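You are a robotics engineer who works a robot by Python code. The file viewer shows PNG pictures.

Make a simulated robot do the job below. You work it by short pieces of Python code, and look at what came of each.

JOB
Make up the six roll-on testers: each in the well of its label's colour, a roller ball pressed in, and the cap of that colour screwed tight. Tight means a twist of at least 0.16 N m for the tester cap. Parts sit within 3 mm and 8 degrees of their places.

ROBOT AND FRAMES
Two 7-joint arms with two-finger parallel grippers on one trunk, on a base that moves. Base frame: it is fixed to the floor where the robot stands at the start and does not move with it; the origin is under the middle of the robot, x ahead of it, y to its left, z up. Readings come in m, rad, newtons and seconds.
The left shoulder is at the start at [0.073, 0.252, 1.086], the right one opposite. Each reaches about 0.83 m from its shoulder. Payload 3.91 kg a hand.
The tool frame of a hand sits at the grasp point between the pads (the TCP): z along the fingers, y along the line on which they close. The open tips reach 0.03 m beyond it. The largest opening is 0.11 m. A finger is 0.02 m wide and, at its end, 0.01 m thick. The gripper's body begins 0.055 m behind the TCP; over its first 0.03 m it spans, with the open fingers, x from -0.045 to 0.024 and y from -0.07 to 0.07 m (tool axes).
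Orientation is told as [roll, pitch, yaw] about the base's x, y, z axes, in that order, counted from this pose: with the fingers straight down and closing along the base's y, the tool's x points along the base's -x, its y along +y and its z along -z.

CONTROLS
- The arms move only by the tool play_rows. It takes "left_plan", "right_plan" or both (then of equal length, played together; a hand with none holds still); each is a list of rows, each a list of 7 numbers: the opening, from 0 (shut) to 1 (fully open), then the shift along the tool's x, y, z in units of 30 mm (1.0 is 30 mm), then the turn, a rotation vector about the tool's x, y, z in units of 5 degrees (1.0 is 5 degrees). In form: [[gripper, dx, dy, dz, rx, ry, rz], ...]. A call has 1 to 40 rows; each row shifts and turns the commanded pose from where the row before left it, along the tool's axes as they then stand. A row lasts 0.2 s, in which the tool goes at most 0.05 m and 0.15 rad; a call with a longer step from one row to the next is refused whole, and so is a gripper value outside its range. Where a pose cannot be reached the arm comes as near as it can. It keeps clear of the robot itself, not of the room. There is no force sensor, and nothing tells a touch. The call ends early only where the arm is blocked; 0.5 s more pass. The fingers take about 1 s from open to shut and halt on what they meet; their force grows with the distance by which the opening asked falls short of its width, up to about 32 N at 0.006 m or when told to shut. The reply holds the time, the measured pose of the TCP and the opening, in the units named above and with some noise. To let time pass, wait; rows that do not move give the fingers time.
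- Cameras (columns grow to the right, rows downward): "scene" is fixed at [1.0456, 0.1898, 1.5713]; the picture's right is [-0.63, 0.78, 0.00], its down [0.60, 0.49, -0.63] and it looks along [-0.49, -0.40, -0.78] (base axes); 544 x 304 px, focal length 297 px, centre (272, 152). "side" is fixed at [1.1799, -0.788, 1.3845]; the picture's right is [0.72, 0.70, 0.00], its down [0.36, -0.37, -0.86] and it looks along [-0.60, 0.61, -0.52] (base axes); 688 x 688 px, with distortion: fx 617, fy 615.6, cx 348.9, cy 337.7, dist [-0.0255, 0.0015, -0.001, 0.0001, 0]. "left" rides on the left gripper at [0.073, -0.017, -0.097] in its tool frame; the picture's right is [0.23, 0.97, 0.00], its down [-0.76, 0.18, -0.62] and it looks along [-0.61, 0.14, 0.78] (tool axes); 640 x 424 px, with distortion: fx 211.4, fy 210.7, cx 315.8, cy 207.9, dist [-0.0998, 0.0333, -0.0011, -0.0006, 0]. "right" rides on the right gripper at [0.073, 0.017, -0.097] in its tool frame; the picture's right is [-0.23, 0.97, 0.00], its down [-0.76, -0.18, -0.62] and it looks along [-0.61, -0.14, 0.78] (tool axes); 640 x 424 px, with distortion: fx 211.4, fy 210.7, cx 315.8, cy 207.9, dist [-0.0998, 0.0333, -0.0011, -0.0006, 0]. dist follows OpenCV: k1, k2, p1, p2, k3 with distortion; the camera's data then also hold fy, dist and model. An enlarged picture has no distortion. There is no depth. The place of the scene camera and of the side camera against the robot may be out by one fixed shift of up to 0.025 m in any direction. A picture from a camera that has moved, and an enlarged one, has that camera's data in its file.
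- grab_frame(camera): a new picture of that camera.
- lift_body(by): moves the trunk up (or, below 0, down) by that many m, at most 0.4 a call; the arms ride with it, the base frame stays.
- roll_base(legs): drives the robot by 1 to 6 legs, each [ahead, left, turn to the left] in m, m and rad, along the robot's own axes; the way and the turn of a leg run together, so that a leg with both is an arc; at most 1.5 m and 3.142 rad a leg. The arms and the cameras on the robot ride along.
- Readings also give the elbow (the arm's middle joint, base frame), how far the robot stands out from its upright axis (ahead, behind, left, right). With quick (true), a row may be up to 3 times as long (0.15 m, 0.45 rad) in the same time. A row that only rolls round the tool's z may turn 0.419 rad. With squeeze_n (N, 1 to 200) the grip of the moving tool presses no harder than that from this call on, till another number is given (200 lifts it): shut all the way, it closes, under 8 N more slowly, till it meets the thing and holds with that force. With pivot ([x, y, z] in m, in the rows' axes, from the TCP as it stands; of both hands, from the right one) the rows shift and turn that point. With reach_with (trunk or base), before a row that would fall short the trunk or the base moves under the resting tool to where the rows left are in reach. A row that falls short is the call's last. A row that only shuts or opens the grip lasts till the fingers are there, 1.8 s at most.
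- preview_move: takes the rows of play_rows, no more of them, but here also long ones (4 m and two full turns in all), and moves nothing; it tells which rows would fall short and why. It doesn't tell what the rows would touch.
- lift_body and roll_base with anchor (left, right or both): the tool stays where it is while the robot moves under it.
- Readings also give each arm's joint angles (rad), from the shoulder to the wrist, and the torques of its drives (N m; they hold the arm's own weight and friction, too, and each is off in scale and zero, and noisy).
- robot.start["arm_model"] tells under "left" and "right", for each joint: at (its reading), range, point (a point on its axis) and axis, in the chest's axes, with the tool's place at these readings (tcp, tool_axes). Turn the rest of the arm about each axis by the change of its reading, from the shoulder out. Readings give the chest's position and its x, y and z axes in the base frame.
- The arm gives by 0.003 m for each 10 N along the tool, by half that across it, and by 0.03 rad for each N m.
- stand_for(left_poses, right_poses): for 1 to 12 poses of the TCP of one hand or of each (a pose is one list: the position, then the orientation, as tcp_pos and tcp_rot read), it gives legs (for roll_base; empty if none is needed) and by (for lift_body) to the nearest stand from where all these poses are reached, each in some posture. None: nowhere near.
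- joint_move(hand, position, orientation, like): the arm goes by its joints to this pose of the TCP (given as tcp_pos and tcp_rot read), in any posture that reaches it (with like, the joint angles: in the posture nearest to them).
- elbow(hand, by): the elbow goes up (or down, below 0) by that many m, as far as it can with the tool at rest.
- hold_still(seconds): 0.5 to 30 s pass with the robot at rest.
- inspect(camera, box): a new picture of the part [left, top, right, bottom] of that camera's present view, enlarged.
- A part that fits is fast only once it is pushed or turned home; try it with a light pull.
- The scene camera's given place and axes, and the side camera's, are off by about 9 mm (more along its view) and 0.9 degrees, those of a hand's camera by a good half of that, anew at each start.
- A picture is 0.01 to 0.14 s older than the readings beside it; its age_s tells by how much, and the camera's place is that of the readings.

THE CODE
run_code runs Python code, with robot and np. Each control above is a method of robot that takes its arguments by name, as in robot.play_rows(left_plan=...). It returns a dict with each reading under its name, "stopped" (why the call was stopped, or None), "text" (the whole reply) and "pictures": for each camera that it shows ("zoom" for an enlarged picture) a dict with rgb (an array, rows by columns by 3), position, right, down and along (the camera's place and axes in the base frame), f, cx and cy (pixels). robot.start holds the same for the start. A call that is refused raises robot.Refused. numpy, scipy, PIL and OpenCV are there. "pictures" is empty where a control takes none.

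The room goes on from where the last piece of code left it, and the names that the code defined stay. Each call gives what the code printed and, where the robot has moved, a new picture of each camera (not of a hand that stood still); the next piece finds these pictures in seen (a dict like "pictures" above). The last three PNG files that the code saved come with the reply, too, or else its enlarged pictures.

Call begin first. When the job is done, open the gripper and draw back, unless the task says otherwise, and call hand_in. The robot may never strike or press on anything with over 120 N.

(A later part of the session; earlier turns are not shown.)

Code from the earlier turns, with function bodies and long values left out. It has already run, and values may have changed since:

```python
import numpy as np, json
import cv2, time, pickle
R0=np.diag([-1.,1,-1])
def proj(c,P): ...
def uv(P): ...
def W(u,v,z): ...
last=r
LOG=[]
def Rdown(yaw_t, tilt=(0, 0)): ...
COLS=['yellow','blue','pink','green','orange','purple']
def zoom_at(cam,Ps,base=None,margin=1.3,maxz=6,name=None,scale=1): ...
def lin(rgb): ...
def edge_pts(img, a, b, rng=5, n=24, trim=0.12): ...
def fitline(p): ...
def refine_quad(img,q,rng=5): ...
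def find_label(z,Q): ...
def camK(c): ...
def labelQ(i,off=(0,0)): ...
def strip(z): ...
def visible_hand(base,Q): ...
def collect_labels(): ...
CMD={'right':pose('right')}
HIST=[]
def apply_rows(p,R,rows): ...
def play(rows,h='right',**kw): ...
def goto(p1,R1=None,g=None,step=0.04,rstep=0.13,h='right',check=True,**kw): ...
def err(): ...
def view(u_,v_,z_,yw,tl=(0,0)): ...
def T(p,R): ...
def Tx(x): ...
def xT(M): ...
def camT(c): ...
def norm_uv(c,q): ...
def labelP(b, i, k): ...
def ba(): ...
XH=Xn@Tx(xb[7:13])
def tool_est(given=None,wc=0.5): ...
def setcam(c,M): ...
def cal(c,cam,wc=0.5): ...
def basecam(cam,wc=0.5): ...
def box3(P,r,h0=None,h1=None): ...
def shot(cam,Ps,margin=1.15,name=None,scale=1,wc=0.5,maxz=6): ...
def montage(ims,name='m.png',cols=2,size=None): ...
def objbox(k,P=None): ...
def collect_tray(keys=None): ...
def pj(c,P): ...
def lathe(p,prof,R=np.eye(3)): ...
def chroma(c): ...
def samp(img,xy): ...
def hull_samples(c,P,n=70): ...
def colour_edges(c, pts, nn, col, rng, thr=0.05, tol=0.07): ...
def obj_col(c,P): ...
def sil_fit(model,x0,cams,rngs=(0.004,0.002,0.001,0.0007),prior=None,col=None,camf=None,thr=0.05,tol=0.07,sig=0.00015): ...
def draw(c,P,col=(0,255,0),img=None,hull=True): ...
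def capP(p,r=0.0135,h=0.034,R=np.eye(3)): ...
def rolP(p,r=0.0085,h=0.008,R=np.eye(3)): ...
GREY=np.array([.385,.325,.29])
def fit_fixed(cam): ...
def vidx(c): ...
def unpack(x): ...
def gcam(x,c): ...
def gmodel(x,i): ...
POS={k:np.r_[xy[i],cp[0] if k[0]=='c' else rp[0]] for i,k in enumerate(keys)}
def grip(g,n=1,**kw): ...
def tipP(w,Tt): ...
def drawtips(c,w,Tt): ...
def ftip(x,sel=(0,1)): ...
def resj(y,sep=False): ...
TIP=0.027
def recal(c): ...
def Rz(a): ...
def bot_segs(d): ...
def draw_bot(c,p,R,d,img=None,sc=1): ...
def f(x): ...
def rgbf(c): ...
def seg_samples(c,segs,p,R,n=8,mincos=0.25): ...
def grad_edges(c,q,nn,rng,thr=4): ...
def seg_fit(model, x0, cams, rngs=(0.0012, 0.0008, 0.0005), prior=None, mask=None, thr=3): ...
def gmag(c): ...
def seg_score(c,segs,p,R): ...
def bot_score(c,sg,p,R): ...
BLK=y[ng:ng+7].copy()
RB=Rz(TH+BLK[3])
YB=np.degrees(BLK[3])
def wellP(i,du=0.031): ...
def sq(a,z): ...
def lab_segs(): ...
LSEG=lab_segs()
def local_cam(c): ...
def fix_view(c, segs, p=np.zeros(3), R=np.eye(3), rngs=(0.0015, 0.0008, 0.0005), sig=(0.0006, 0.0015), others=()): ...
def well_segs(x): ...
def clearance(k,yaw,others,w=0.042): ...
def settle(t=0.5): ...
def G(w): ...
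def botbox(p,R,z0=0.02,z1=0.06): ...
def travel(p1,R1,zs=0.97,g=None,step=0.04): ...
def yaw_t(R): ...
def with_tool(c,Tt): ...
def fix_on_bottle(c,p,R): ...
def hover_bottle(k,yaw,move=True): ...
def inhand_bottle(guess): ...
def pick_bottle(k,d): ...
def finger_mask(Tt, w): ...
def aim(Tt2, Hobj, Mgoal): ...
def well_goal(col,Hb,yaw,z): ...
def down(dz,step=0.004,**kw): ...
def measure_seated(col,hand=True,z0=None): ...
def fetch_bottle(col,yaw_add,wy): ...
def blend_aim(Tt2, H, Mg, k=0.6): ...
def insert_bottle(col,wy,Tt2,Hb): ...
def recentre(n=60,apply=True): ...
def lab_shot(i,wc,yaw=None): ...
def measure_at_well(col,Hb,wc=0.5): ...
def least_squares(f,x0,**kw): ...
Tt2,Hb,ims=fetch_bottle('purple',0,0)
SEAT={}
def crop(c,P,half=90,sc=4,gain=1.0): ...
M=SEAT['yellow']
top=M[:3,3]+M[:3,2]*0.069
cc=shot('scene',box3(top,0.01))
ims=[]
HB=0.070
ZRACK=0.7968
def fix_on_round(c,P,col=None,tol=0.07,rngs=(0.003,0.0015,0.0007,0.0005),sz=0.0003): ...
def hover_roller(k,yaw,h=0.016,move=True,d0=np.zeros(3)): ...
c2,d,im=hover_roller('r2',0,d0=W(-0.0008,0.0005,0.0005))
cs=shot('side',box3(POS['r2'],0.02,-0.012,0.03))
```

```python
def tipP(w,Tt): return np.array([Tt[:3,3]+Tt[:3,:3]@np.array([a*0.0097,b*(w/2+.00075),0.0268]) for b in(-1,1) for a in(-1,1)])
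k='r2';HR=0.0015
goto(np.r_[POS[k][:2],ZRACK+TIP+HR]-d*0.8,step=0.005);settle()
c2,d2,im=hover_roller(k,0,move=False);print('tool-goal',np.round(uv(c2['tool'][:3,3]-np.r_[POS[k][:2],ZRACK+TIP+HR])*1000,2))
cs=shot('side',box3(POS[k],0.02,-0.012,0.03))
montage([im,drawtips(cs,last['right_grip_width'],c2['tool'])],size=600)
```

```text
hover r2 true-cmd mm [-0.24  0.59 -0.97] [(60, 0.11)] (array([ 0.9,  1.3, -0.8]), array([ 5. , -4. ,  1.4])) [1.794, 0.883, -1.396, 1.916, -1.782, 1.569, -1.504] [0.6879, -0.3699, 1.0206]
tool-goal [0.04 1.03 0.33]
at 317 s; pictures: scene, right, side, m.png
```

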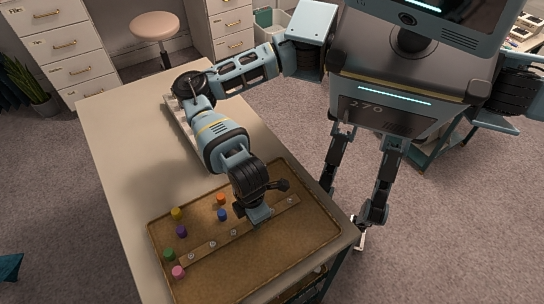

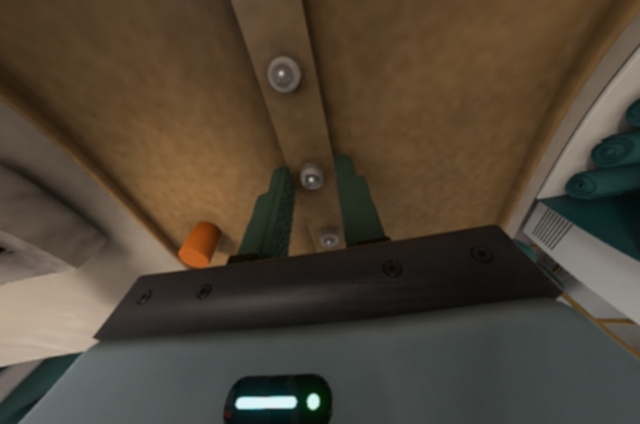

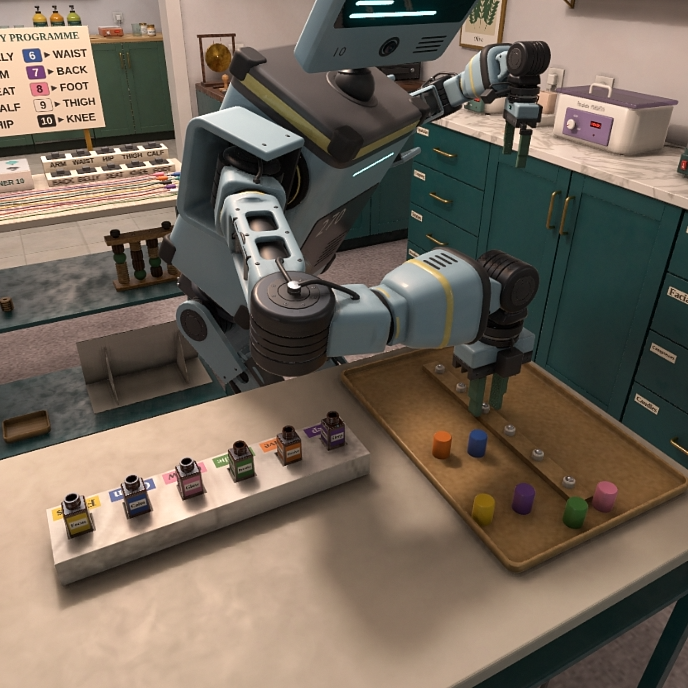

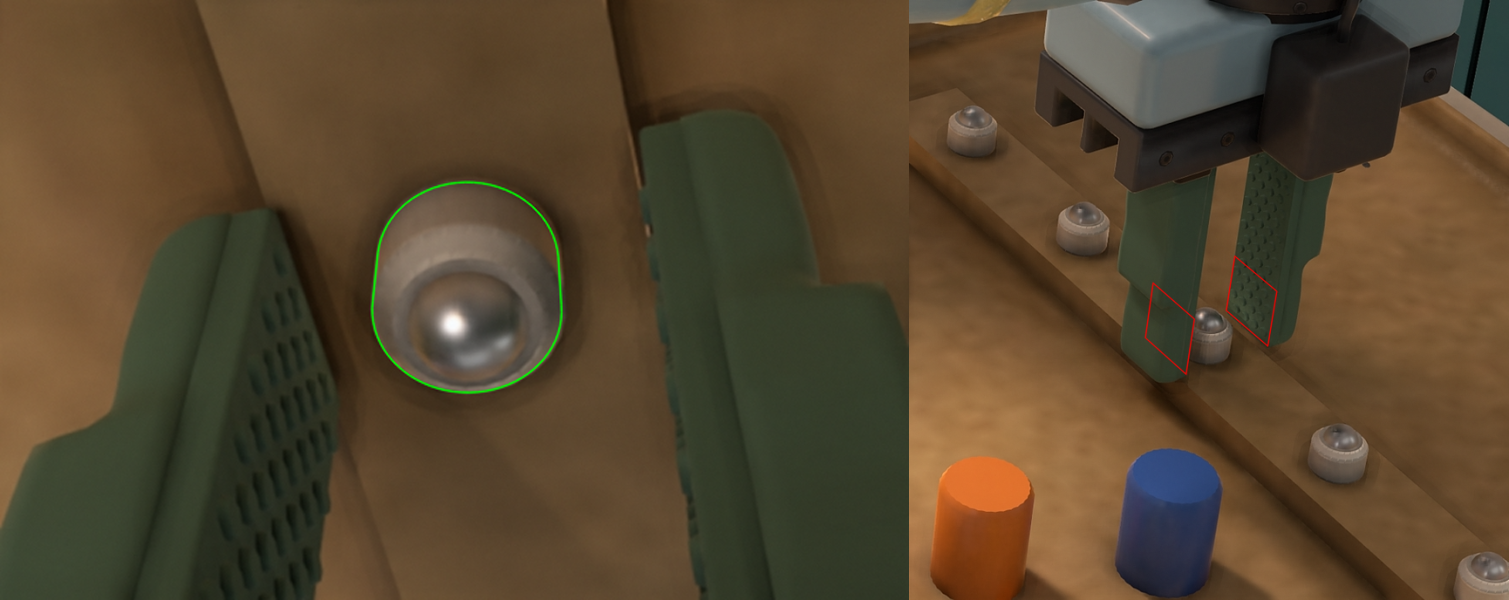

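```python
goal=np.r_[POS[k][:2],ZRACK+TIP+HR]
for it in range(4):
    o=c2['tool'][:3,3]-goal
    if abs(o@CMD['right'][1][:,1])<0.0004 and np.abs(o).max()<0.001: break
    goto(CMD['right'][0]-o*0.8);settle();c2,d2,im=hover_roller(k,0,move=False);print('tool-goal',np.round(uv(c2['tool'][:3,3]-goal)*1000,2))
w=grip(0,squeeze_n=20);w=grip(0,2);print('width',w,err())
down(-0.012,0.002);down(-0.02,0.008);settle();print(last['right_grip_width'])
Tt=tool_est();pc=Tt[:3,3]+Tt[:3,2]*0.025
ch_=shot('right',box3(pc,0.012,-0.02,0.012));cs=shot('side',box3(pc,0.015));cc=shot('scene',box3(pc,0.015))
montage([ch_,crop(cs,pc,110,3),crop(cc,pc,60,5)],size=600)
```

```text
hover r2 true-cmd mm [-0.28  0.4  -2.55] [(58, 0.09)] (array([-0.1, -0.1, -3. ]), array([ 5. , -4. ,  1.4])) [1.792, 0.887, -1.398, 1.918, -1.784, 1.567, -1.503] [0.6847, -0.3702, 1.0194]
tool-goal [-0.03  0.01 -1.51]
hover r2 true-cmd mm [-0.07  0.32 -2.42] [(59, 0.08)] (array([ 0.3, -0.1, -1.4]), array([ 5. , -4. ,  1.4])) [1.794, 0.887, -1.396, 1.92, -1.782, 1.569, -1.503] [0.6847, -0.3702, 1.0194]
tool-goal [ 0.2  -0.08 -0.17]
width 0.0144 (array([ 0.4, -0. , -1.4]), array([ 5. , -4. ,  1.4]))
0.0144
at 324 s; pictures: scene, right, side, m.png
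```

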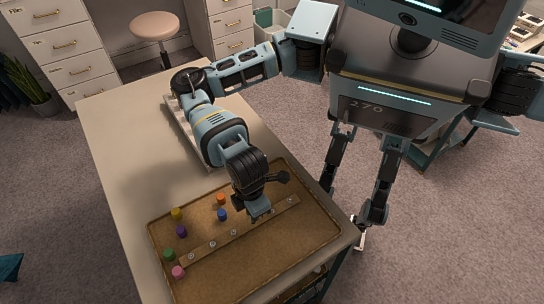

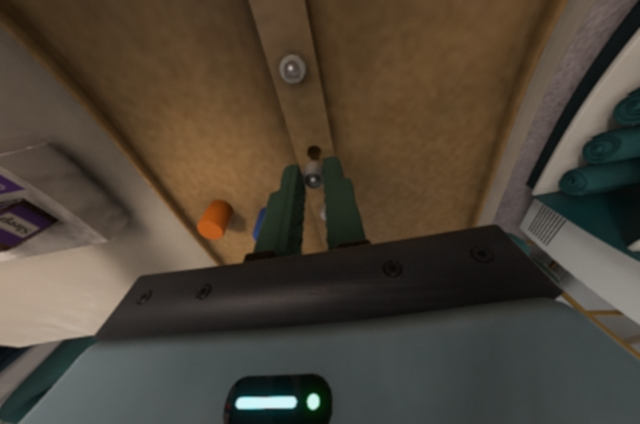

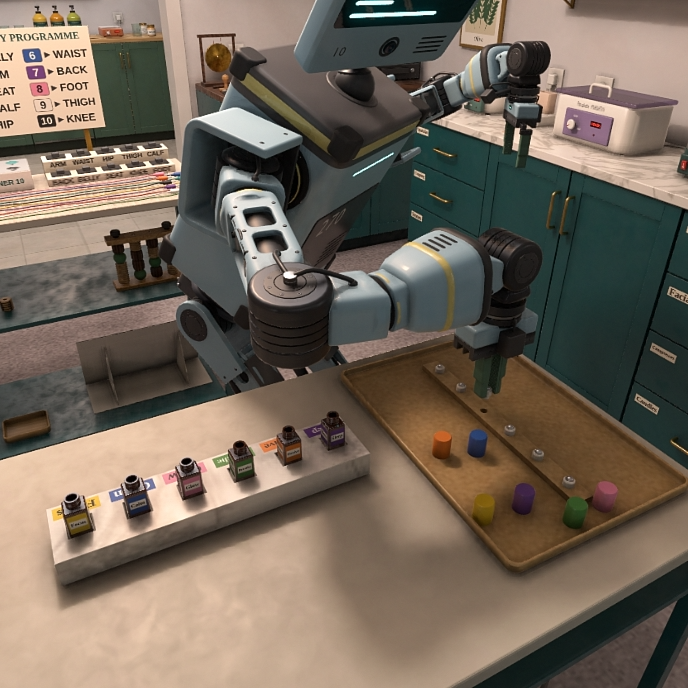

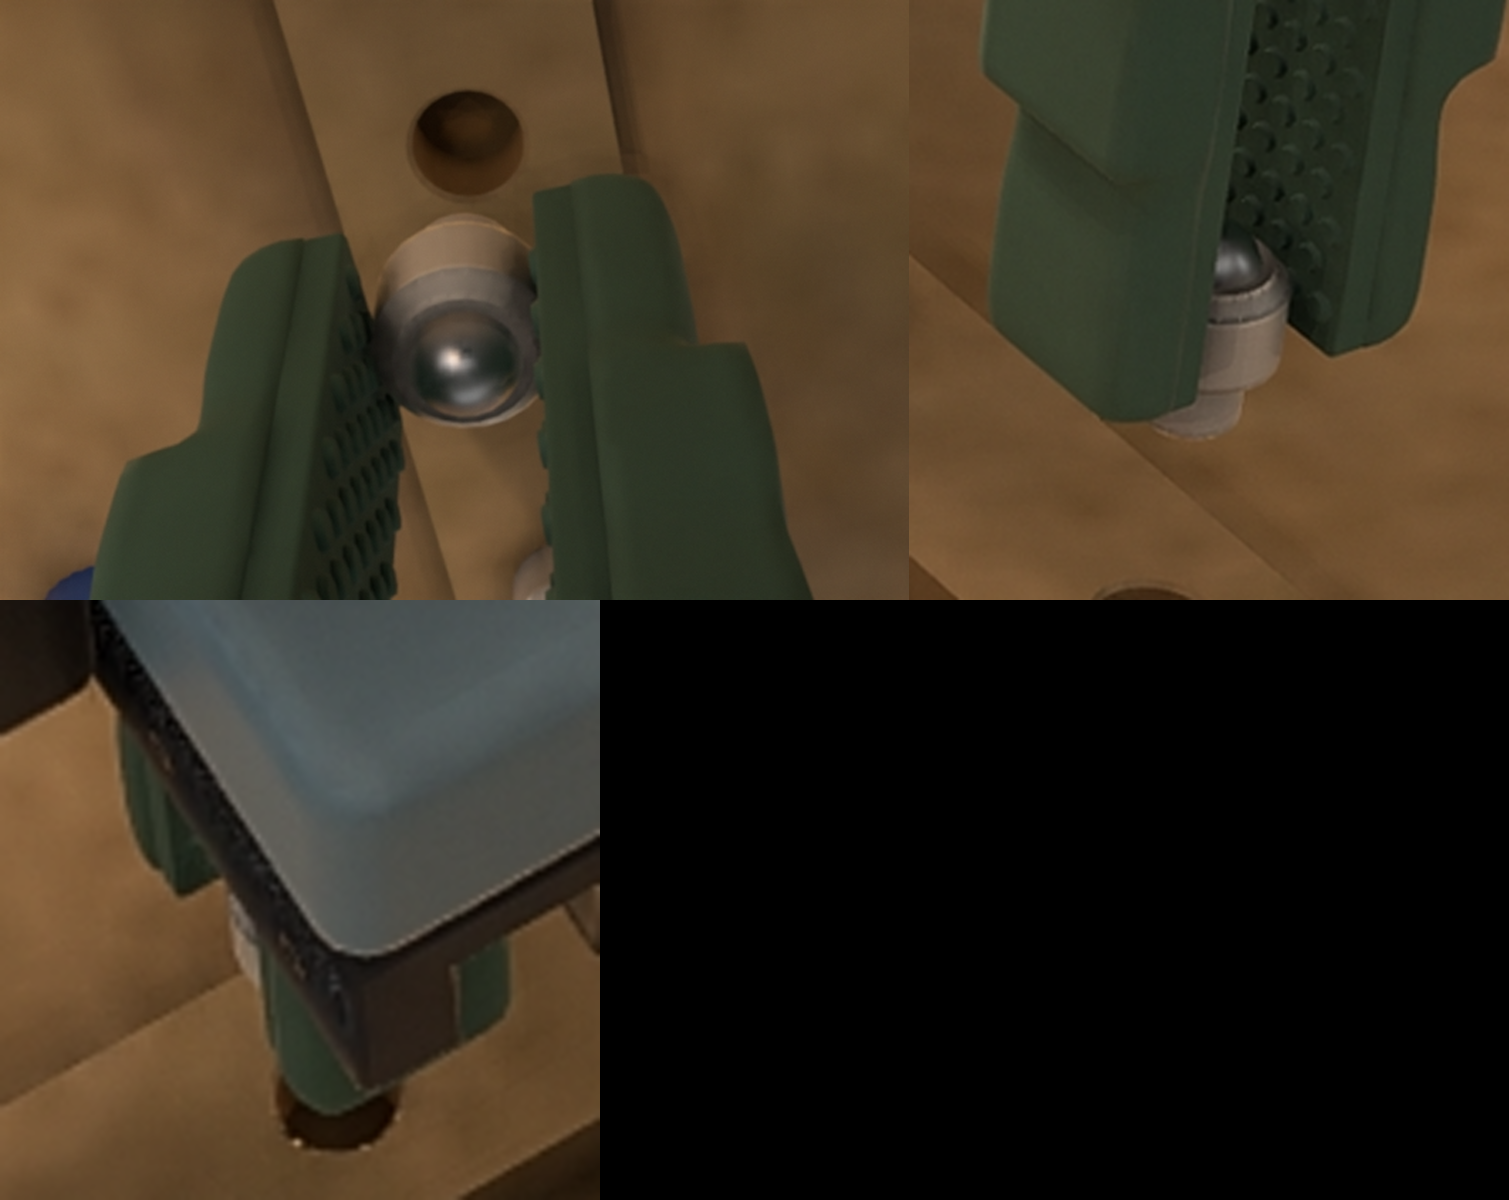

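```python
def mouth(col): M=SEAT[col];return M[:3,3]+M[:3,2]*HB
Hr=T([0,0,TIP+HR],R0.copy())   # roller frame: origin at the collar's underside
col='pink';wy=0
Tn=T(mouth(col)+[0,0,0.016],Rdown(wy+YB)@R0)@np.linalg.inv(Hr)
travel(Tn[:3,3],Tn[:3,:3],zs=0.95);settle();print(err(),last['right_grip_width'],last['right_elbow'])
def rol_rings(M,L=0.008): return [lathe(M[:3,3],[(r_,z_)],M[:3,:3]) for r_,z_ in((0.005,-L),(0.0075,0),(0.0075,0.007),(0.006,0.0087))]
def draw_rings(c,rings,col=(0,255,0),im=None):
    for P in rings: im=draw(c,P,col,im)
    return im
m=mouth(col);ch_=shot('right',box3(m+[0,0,0.008],0.012,-0.012,0.02));cl,LQ=lab_shot(2,0.5);cl2,x,e=fix_view(cl,LSEG[4:16],rngs=(0.0025,0.001,0.0005));print(x*1000,e)
Tt=cl2['tool'];ch_=with_tool(ch_,Tt);cs=shot('side',box3(m,0.015));M=Tt@Hr
a=crop(cs,m+[0,0,0.012],100,4,1.3);b=crop(ch_,m+[0,0,0.012],200,2,1.3)
mr=[lathe(SEAT[col][:3,3],[(r_,z_)],SEAT[col][:3,:3]) for r_,z_ in((0.0055,0.069),(0.0077,0.070))]
montage([a,draw_rings(a,mr,(255,0,0),draw_rings(a,rol_rings(M))),b,draw_rings(b,mr,(255,0,0),draw_rings(b,rol_rings(M)))])
```

```text
(array([-0.6,  0.4, -4.7]), array([ 2. , -2. ,  2.6])) 0.0144 [0.3318, -0.5381, 1.1092]
[ 0.7429 -0.1919  1.435   0.1501  0.0864 -0.6779] [(52, 0.03)]
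at 331 s; pictures: scene, right, side, m.png
```

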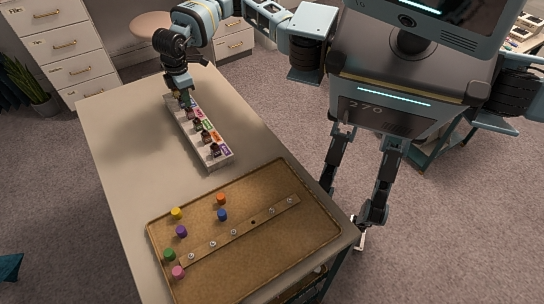

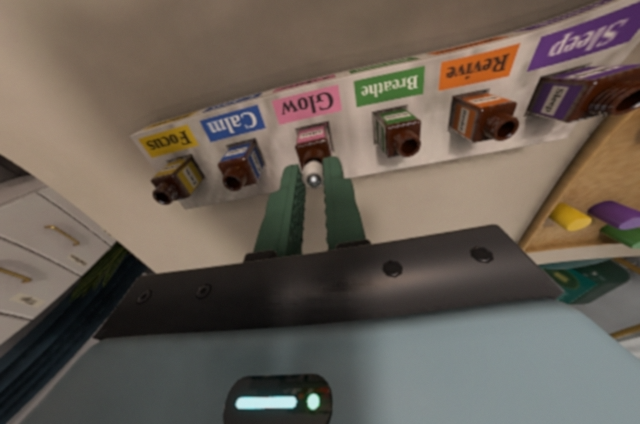

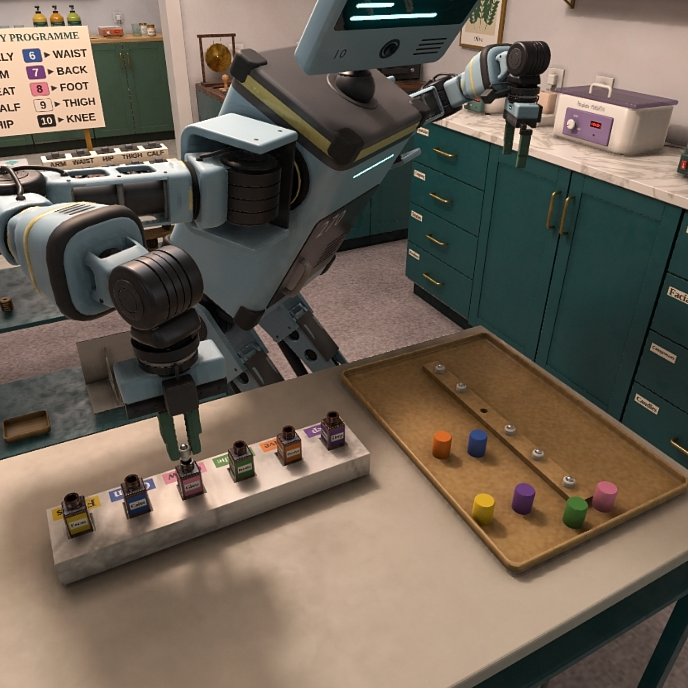

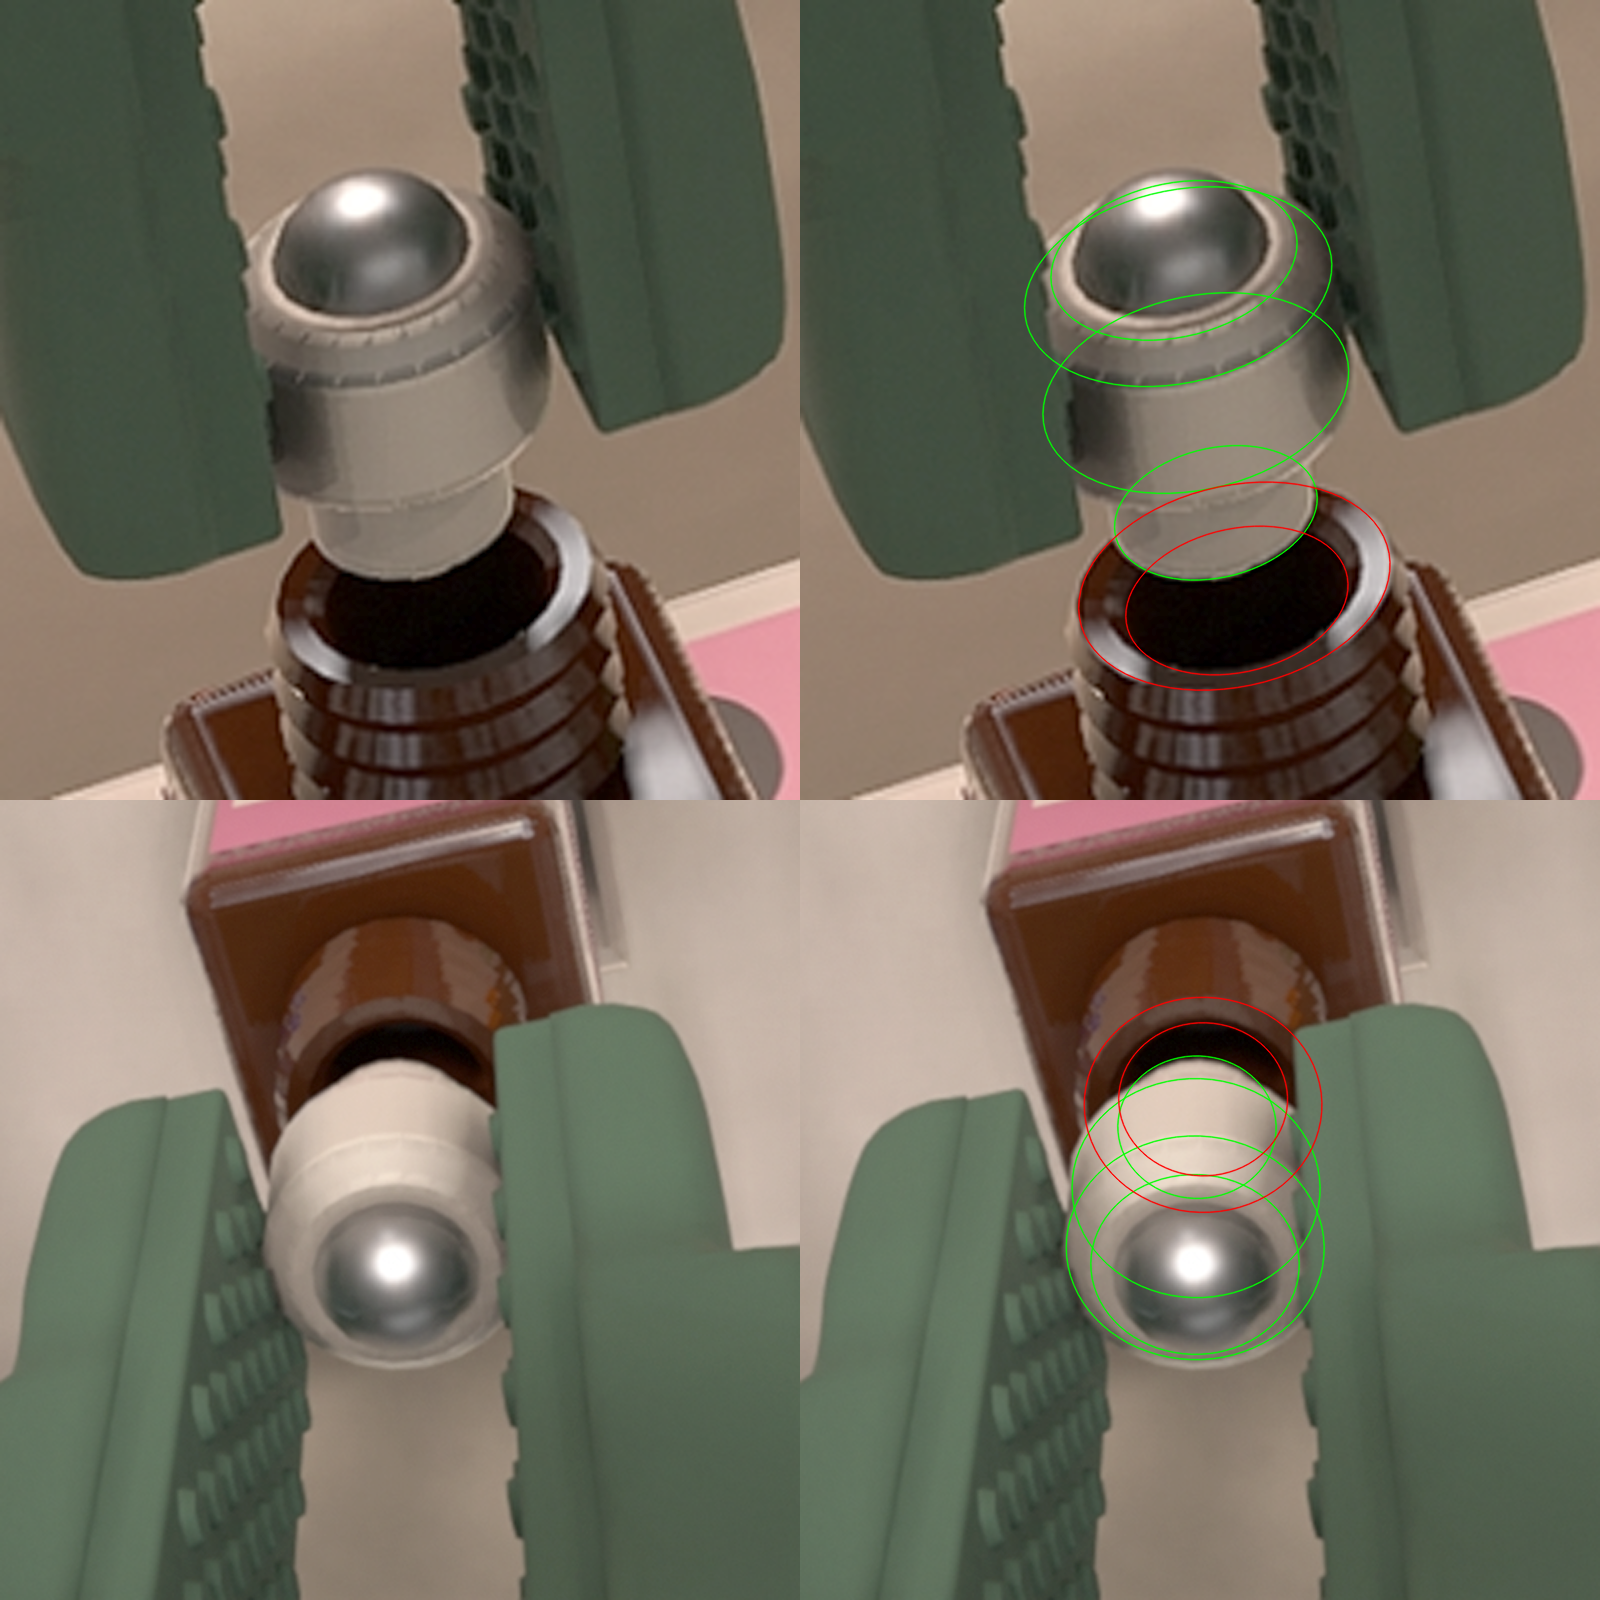

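```python
for c_,m_ in HIST[-14:]: print(np.round(uv(c_[0]),3),round(yaw_t(c_[1])),np.round(uv(m_[0]-c_[0])*1000,1))
print([l['chest position'] for l in LOG[-12:]])
def arc_segs(r_,z_,a0=0,a1=360,n=24,nz=0.0,nr=1.0):
    a=np.radians(np.linspace(a0,a1,n+1));P=np.c_[r_*np.cos(a),r_*np.sin(a),z_+0*a];am=(a[1:]+a[:-1])/2
    N=np.c_[nr*np.cos(am),nr*np.sin(am),nz+0*am];N/=np.linalg.norm(N,axis=1)[:,None];return np.stack([P[:-1],P[1:],N],1)
RD=np.array([0.005,-0.008,0.0075,-0.0005,0.0048,0.009])
def rol_segs(d): return np.concatenate([arc_segs(d[0],d[1]),arc_segs(d[2],d[3]),arc_segs(d[4],d[5],nz=0.8)])
_ss=seg_samples
def seg_samples(c,segs,p,R,n=8,mincos=0.25):
    return _ss(c,segs,p,R,2 if np.linalg.norm(segs[0,0]-segs[0,1])<0.004 else n,mincos)
def rol_model(Tt,H):
    def model(x,c):
        M=Tt@H@Tx(x[:6]);return rol_segs(x[6:] if len(x)>6 else RD),M[:3,3],M[:3,:3]
    return model
x,e=seg_fit(rol_model(Tt,Hr),np.r_[np.zeros(6),RD],[ch_,cs],rngs=(0.0007,0.0005,0.0003),prior=lambda x:2*np.r_[x[:6]/[.001,.0003,.001,.01,.02,.001],(x[6:]-RD)/[.0003,.001,.0001,.0007,.0005,.001]],thr=2)
print(x*1000,e);M=Tt@Hr@Tx(x[:6]);print('plug-mouth',RB.T@(M[:3,3]+M[:3,2]*x[7]-m)*1000)
rings=[lathe(M[:3,3],[(x[6+2*i],x[7+2*i])],M[:3,:3]) for i in range(3)]
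montage([draw_rings(a,rings),draw_rings(b,rings)])
settle(2);print(err())
```

```text
[ 0.765 -0.079  0.97 ] 1 [-1.9 -0.8 -2.3]
[ 0.72 -0.5   1.  ] -60 [-0.6  0.8 -1.2]
[0.778 0.173 0.97 ] 0 [-1.3 -0.   0.4]
[0.778 0.173 0.839] 0 [-0.1 -1.  -1.8]
[0.777 0.174 0.827] 0 [ 1.   1.3 -0.9]
[0.777 0.173 0.826] 0 [ 0.  -0.1 -3. ]
[0.777 0.173 0.828] 0 [ 0.3  0.  -1.4]
[0.777 0.173 0.828] 0 [ 0.3 -0.1 -1.4]
[0.777 0.173 0.828] 0 [ 0.4 -0.  -1.4]
[0.777 0.173 0.84 ] 0 [-0.3  0.2 -2.9]
[0.777 0.173 0.86 ] 0 [ 1.2  0.5 -0.8]
[0.777 0.173 0.95 ] 0 [ 0.4  0.2 -1.7]
[ 0.769 -0.278  0.95 ] 1 [-0.8 -1.5 -4.5]
[ 0.769 -0.278  0.912] 1 [-0.7  0.5 -4.7]
[[0.3092, 0.0266, 1.0978], [0.3092, 0.0266, 1.0978], [0.3092, 0.0266, 1.0978], [0.3092, 0.0266, 1.0978], [0.3092, 0.0266, 1.0978], [0.3092, 0.0266, 1.0978], [0.3092, 0.0266, 1.0978], [0.3092, 0.0266, 1.0978], [0.3092, 0.0262, 1.0979], [0.3093, 0.0261, 1.0977], [0.3108, 0.0246, 1.094], [0.3108, 0.0246, 1.0941]]
[ 0.1532 -0.0784  0.2403 -2.7305  3.5335 -0.002   4.9652 -8.0884  7.8525 -0.3619  4.7999  9.0358] [(61, 0.07), (63, 0.05)]
plug-mouth [-0.7332 -0.2875  4.4246]
(array([-0.6,  0.5, -4.7]), array([ 2. , -2. ,  2.6]))
at 333 s; pictures: scene, side, m.png
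```

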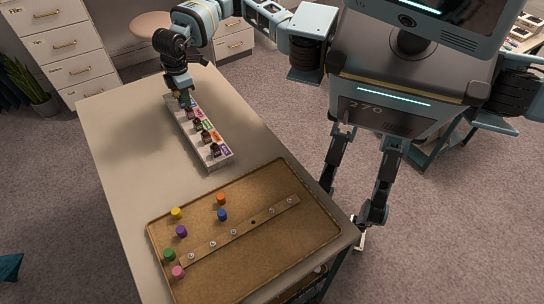

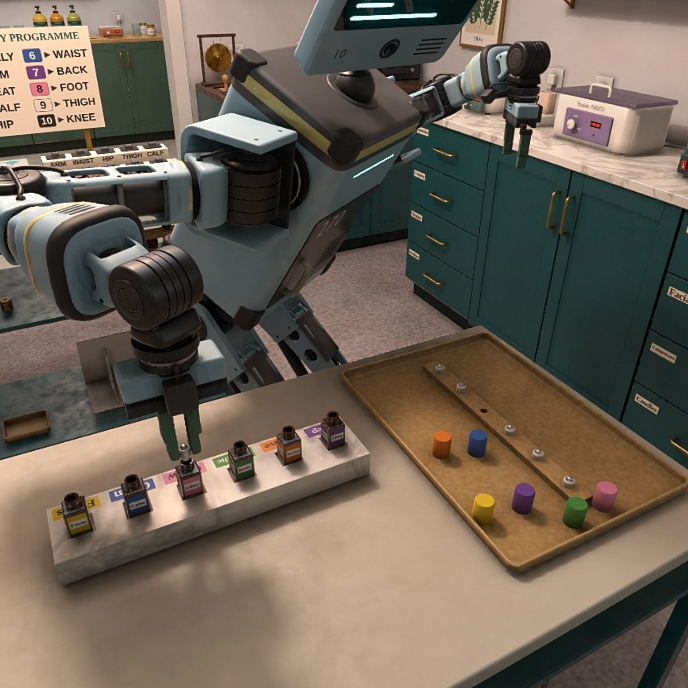

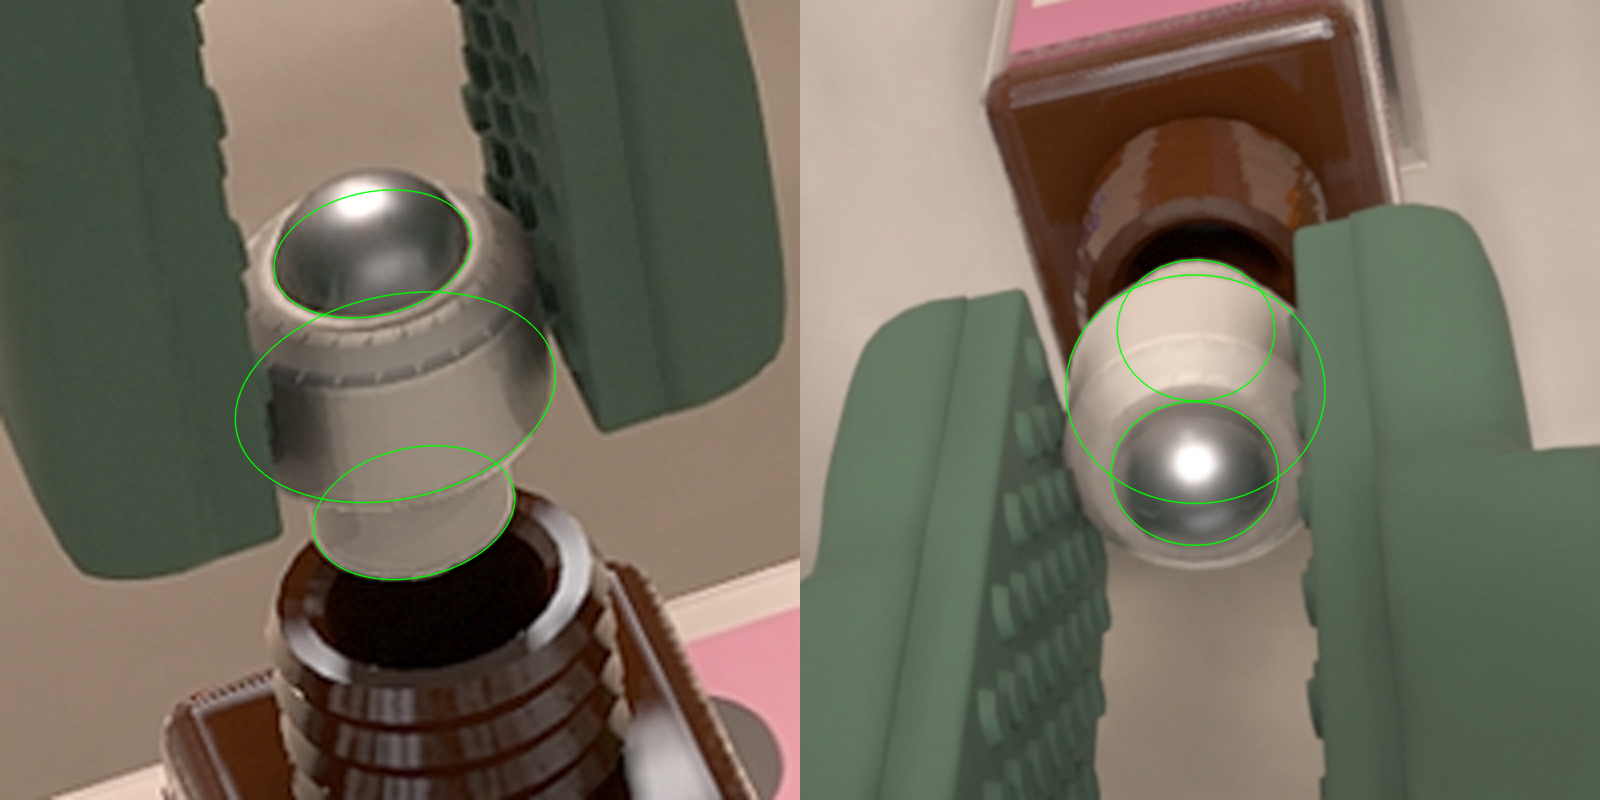

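```python
RD=np.array([0.00497,-0.0081,0.0077,-0.0004,0.0048,0.00904]);Hr=Hr@Tx(x[:6]);SGR=rol_segs(RD)
def tool_by_labels(col,wc=0.2):
    i=COLS.index(col);b=basecam('right',wc)
    js=[j for j in(i-1,i,i+1) if 0<=j<6 and visible_hand2(b,np.array([labelP(BLK,j,k_) for k_ in range(4)]))] or [i]
    LQ=np.array([labelP(BLK,j,k_) for j in js for k_ in range(4)]);cl=shot('right',LQ,margin=1.15 if len(js)>1 else 1.6,wc=wc)
    cl2,x,e=fix_view(cl,LSEG[4*min(js):4*max(js)+4],rngs=(0.003,0.0012,0.0006),sig=(.0008,.0015));return cl2['tool'],e
def visible_hand2(b,Q):
    q=proj(b,Q);return q[:,0].min()>20 and q[:,0].max()<620 and q[:,1].min()>10 and q[:,1].max()<215
def measure_roller(col,H,inside=False,sig=(.0007,.0003,.0007,.01,.02,.001)):
    Tt,el=tool_by_labels(col);m=mouth(col);M=Tt@H
    ch_=with_tool(shot('right',box3(M[:3,3],0.012,-0.015,0.015),wc=0.2),Tt);cs=shot('side',box3(M[:3,3],0.015))
    sg=SGR[24:] if inside else SGR
    def model(x,c): M=Tt@H@Tx(x);return sg,M[:3,3],M[:3,:3]
    x,e=seg_fit(model,np.zeros(6),[ch_,cs],rngs=(0.0009,0.0005,0.0003),prior=lambda x:2*x/np.array(sig),thr=2,mask=finger_mask(Tt,last['right_grip_width']))
    H2=H@Tx(x);M=Tt@H2;off=RB.T@(M[:3,3]+M[:3,2]*RD[1]-m)
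    print(col,'plug-mouth',np.round(off*1000,2),'tilt',np.round(np.degrees(RB.T@M[:3,2])[:2],1),'dH',np.round(x*1000,1),el,e,'tool-cmd',np.round(uv(Tt[:3,3]-CMD['right'][0])*1000,1),'read',err()[0])
    rings=[lathe(M[:3,3],[(RD[2*i],RD[2*i+1])],M[:3,:3]) for i in range(3)]
    a=crop(cs,M[:3,3],100,3,1.3);b=crop(ch_,M[:3,3],200,1.5,1.3)
    return Tt,H2,off,[draw_rings(a,rings),draw_rings(b,rings)]
def shift(dv,step=0.002):
    p,R=CMD['right'];return goto(p+dv,R,step=step,check=False)
grip(0,2,squeeze_n=200)
Tt,Hr,off,ims=measure_roller(col,Hr)
for it in range(5):
    shift(-RB@((off-[0,0,0.002])*[0.8,0.8,0.8]));settle();Tt,Hr,off,ims=measure_roller(col,Hr)
    if np.hypot(*off[:2])<0.0005: break
montage(ims)
```

```text
pink plug-mouth [-0.74 -0.33  4.46] tilt [0.2 0.1] dH [ 0.   0.  -0.1 -0.9  1.4 -0. ] [(96, 0.04)] [(58, 0.03), (61, 0.02)] tool-cmd [-0.9 -0.3 -3.6] read [-0.6  0.5 -4.7]
pink plug-mouth [-0.19  0.54  3.37] tilt [0.2 0.1] dH [ 0.  -0.  -0.  -0.4 -0.1 -0. ] [(96, 0.04)] [(59, 0.03), (61, 0.02)] tool-cmd [-1.   0.3 -2.7] read [-0.3 -0.  -3.2]
pink plug-mouth [ 0.61 -0.02  2.37] tilt [0.2 0.1] dH [-0.   0.   0.   0.4  0.  -0. ] [(96, 0.04)] [(59, 0.03), (61, 0.02)] tool-cmd [-0.3  0.2 -2.6] read [ 0.3  0.9 -4.1]
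pink plug-mouth [ 0.64 -0.03  2.37] tilt [0.2 0.1] dH [ 0.  -0.  -0.  -0.3 -0.5 -0. ] [(96, 0.05)] [(60, 0.04), (61, 0.03)] tool-cmd [ 0.2  0.2 -2.3] read [ 0.8  0.9 -3.8]
pink plug-mouth [ 0.05 -0.89  2.35] tilt [0.2 0.2] dH [ 0.  -0.  -0.  -0.7  1.  -0. ] [(96, 0.04)] [(59, 0.05), (61, 0.03)] tool-cmd [ 0.1 -0.7 -2. ] read [-0.5  0.2 -2.9]
pink plug-mouth [-0.23  0.47  2.33] tilt [0.2 0.1] dH [-0.   0.   0.   0.7 -0.5 -0. ] [(96, 0.04)] [(59, 0.03), (61, 0.02)] tool-cmd [-0.1 -0.1 -1.8] read [ 0.4  0.  -1.6]
at 338 s; pictures: scene, side, m.png
```

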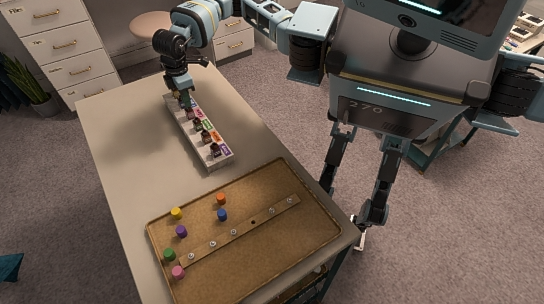

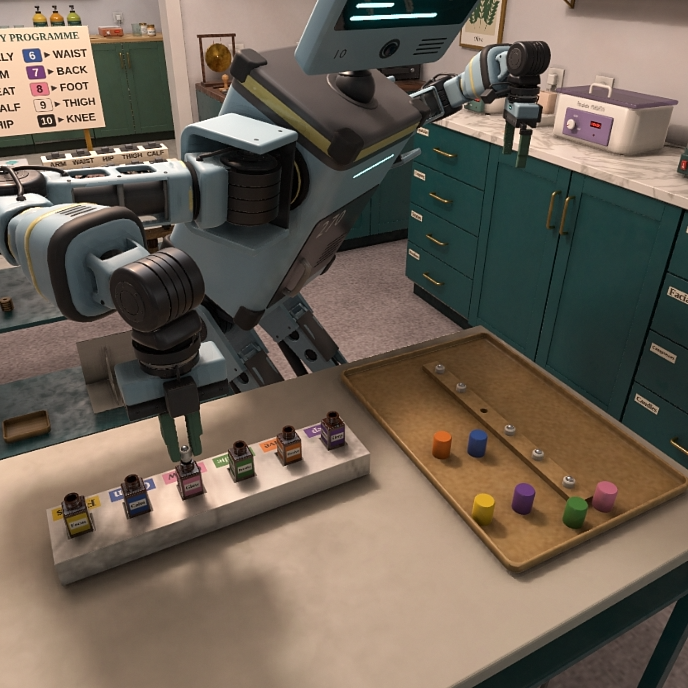

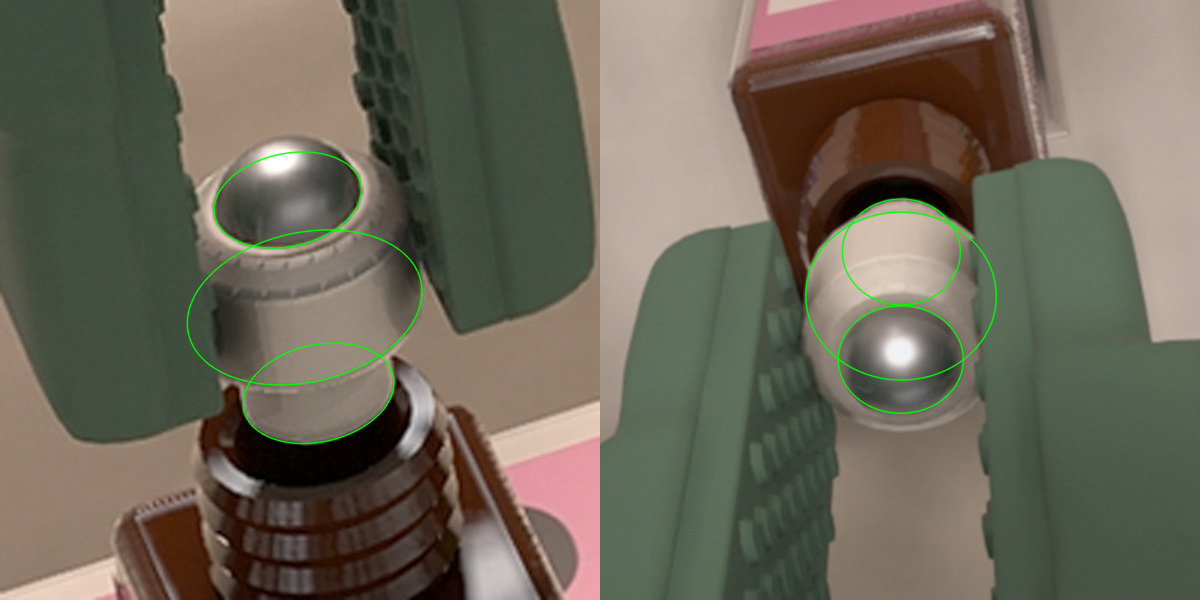

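```python
for it in range(4):
    down(0.0025,0.001);settle();Tt,Hr,off,ims=measure_roller(col,Hr,inside=True);print('   ',last['right_joint torques'],last['right_grip_width'])
montage(ims)
```

```text
pink plug-mouth [ 0.01  0.02 -0.57] tilt [ 2.3 -0.1] dH [-0.4  0.1 -0.1  5.  37.7 -0. ] [(96, 0.04)] [(47, 0.03), (43, 0.04)] tool-cmd [ 0.8 -0.6 -2.1] read [-0.5 -0.4 -2.2]
    [-1.15, 2.41, 7.04, -0.03, 0.06, 0.03, -0.05] 0.014
pink plug-mouth [-0.21  0.12 -3.63] tilt [ 2.4 -0.5] dH [-0.1  0.1  0.1  5.4  1.7  0. ] [(96, 0.05)] [(47, 0.02), (39, 0.03)] tool-cmd [ 0.7 -0.6 -2.8] read [ 0.6  0.5 -3.8]
    [-1.39, 2.6, 7.47, 0.1, 0.06, 0.01, -0.05] 0.014
pink plug-mouth [-0.28  0.08 -5.75] tilt [ 2.4 -0.5] dH [ 0.  -0.  -0.   1.5 -0.2  0. ] [(96, 0.05)] [(47, 0.03), (43, 0.04)] tool-cmd [ 0.6 -0.7 -2.4] read [ 2.   0.9 -2.6]
    [-1.26, 2.3, 7.14, -0.02, 0.08, 0.02, -0.09] 0.014
pink plug-mouth [-0.9   0.66 -7.13] tilt [ 2.3 -0.6] dH [ 0.   0.   0.   0.7 -1.4  0. ] [(96, 0.04)] [(47, 0.02), (41, 0.03)] tool-cmd [-0.1 -0.1 -1.2] read [-0.9  0.8 -1.3]
    [-1.44, 2.63, 6.33, 0.14, 0.11, 0.06, -0.05] 0.014
at 346 s; pictures: scene, right, side, m.png
```

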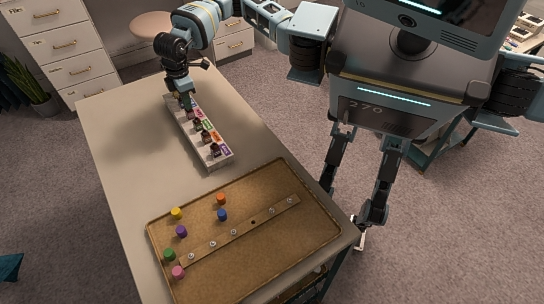

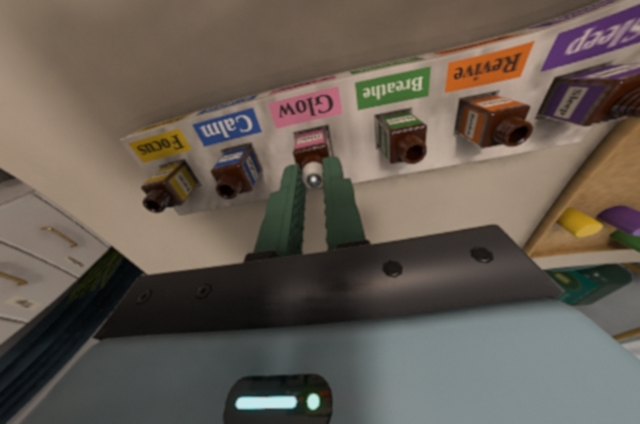

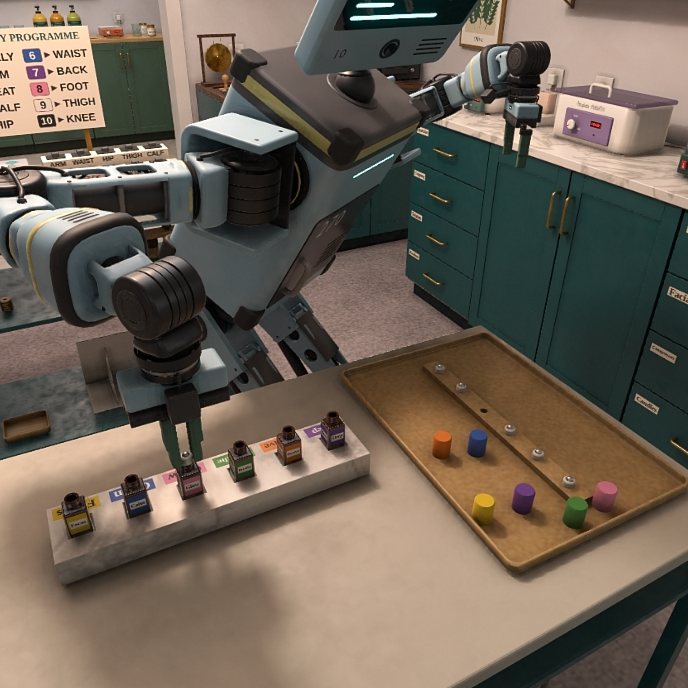

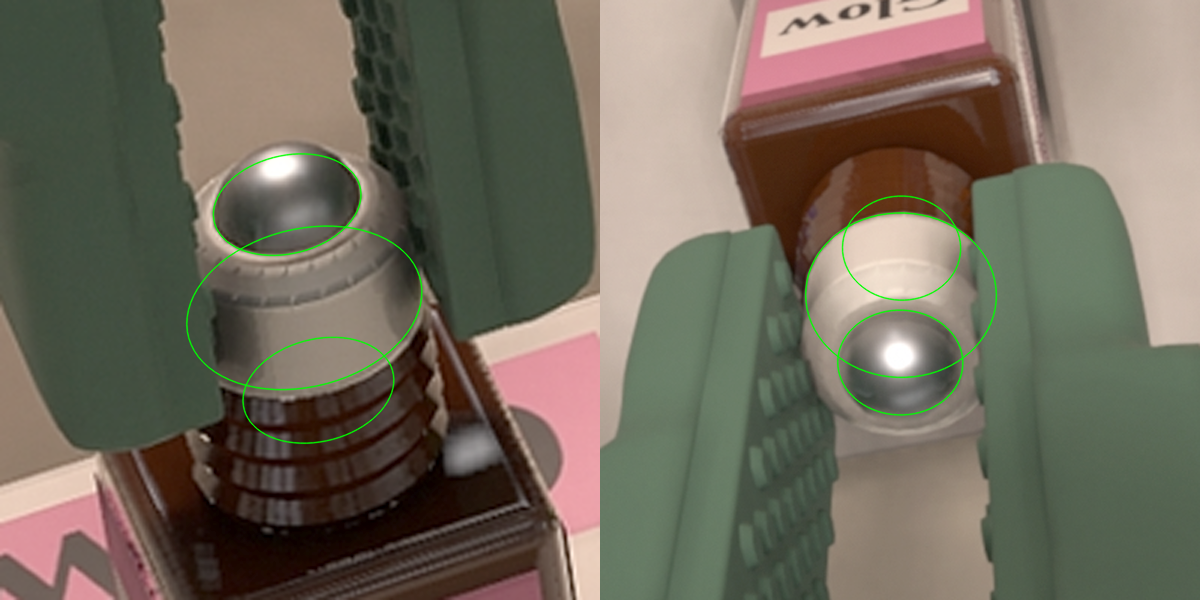

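```python
seq=[]
for it in range(4):
    down(0.002,0.001);settle();Tt,Hr,off,ims=measure_roller(col,Hr,inside=True);print('   ',last['right_joint torques'],last['right_grip_width'],last['chest position'])
    seq.append(crop(shot('side',box3(m,0.015)),m,80,4,1.3))
montage(seq,cols=2)
```

```text
pink plug-mouth [-0.77  0.42 -6.95] tilt [ 2.1 -0.5] dH [ 0.   0.   0.  -0.1 -1.6  0. ] [(96, 0.04)] [(47, 0.03), (41, 0.03)] tool-cmd [-0.  -0.4  0.9] read [-0.8  0.6  0.8]
    [-2.28, 1.28, 4.79, 0.37, 0.15, -0.05, -0.06] 0.014 [0.3104, 0.025, 1.0941]
pink plug-mouth [-0.73  0.48 -6.95] tilt [ 2.  -0.6] dH [-0.   0.   0.   0.5 -0.6  0. ] [(96, 0.05)] [(47, 0.02), (42, 0.04)] tool-cmd [-0.  -0.3  2.9] read [-0.9  0.7  2.8]
    [-2.43, 1.16, 3.68, 0.35, 0.16, -0.07, -0.02] 0.014 [0.3106, 0.0267, 1.0945]
pink plug-mouth [-0.73  0.58 -6.95] tilt [ 2.1 -0.6] dH [-0.   0.   0.   0.6  1.2  0. ] [(96, 0.04)] [(47, 0.03), (39, 0.04)] tool-cmd [-0.  -0.2  4.8] read [-0.9  0.8  4.8]
    [-3.02, 1.18, 2.52, 0.64, 0.2, -0.22, -0.06] 0.014 [0.3104, 0.0269, 1.0946]
pink plug-mouth [-0.63  0.71 -7.  ] tilt [ 2.2 -0.5] dH [-0.  -0.1  0.1  0.5  5.4  0. ] [(96, 0.05)] [(47, 0.03), (40, 0.03)] tool-cmd [0.1 0.  6.7] read [-0.8  0.9  6.7]
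    [-3.28, 0.84, 1.25, 0.77, 0.24, -0.24, -0.07] 0.014 [0.3093, 0.028, 1.0937]
at 350 s; pictures: scene, side, m.png
```

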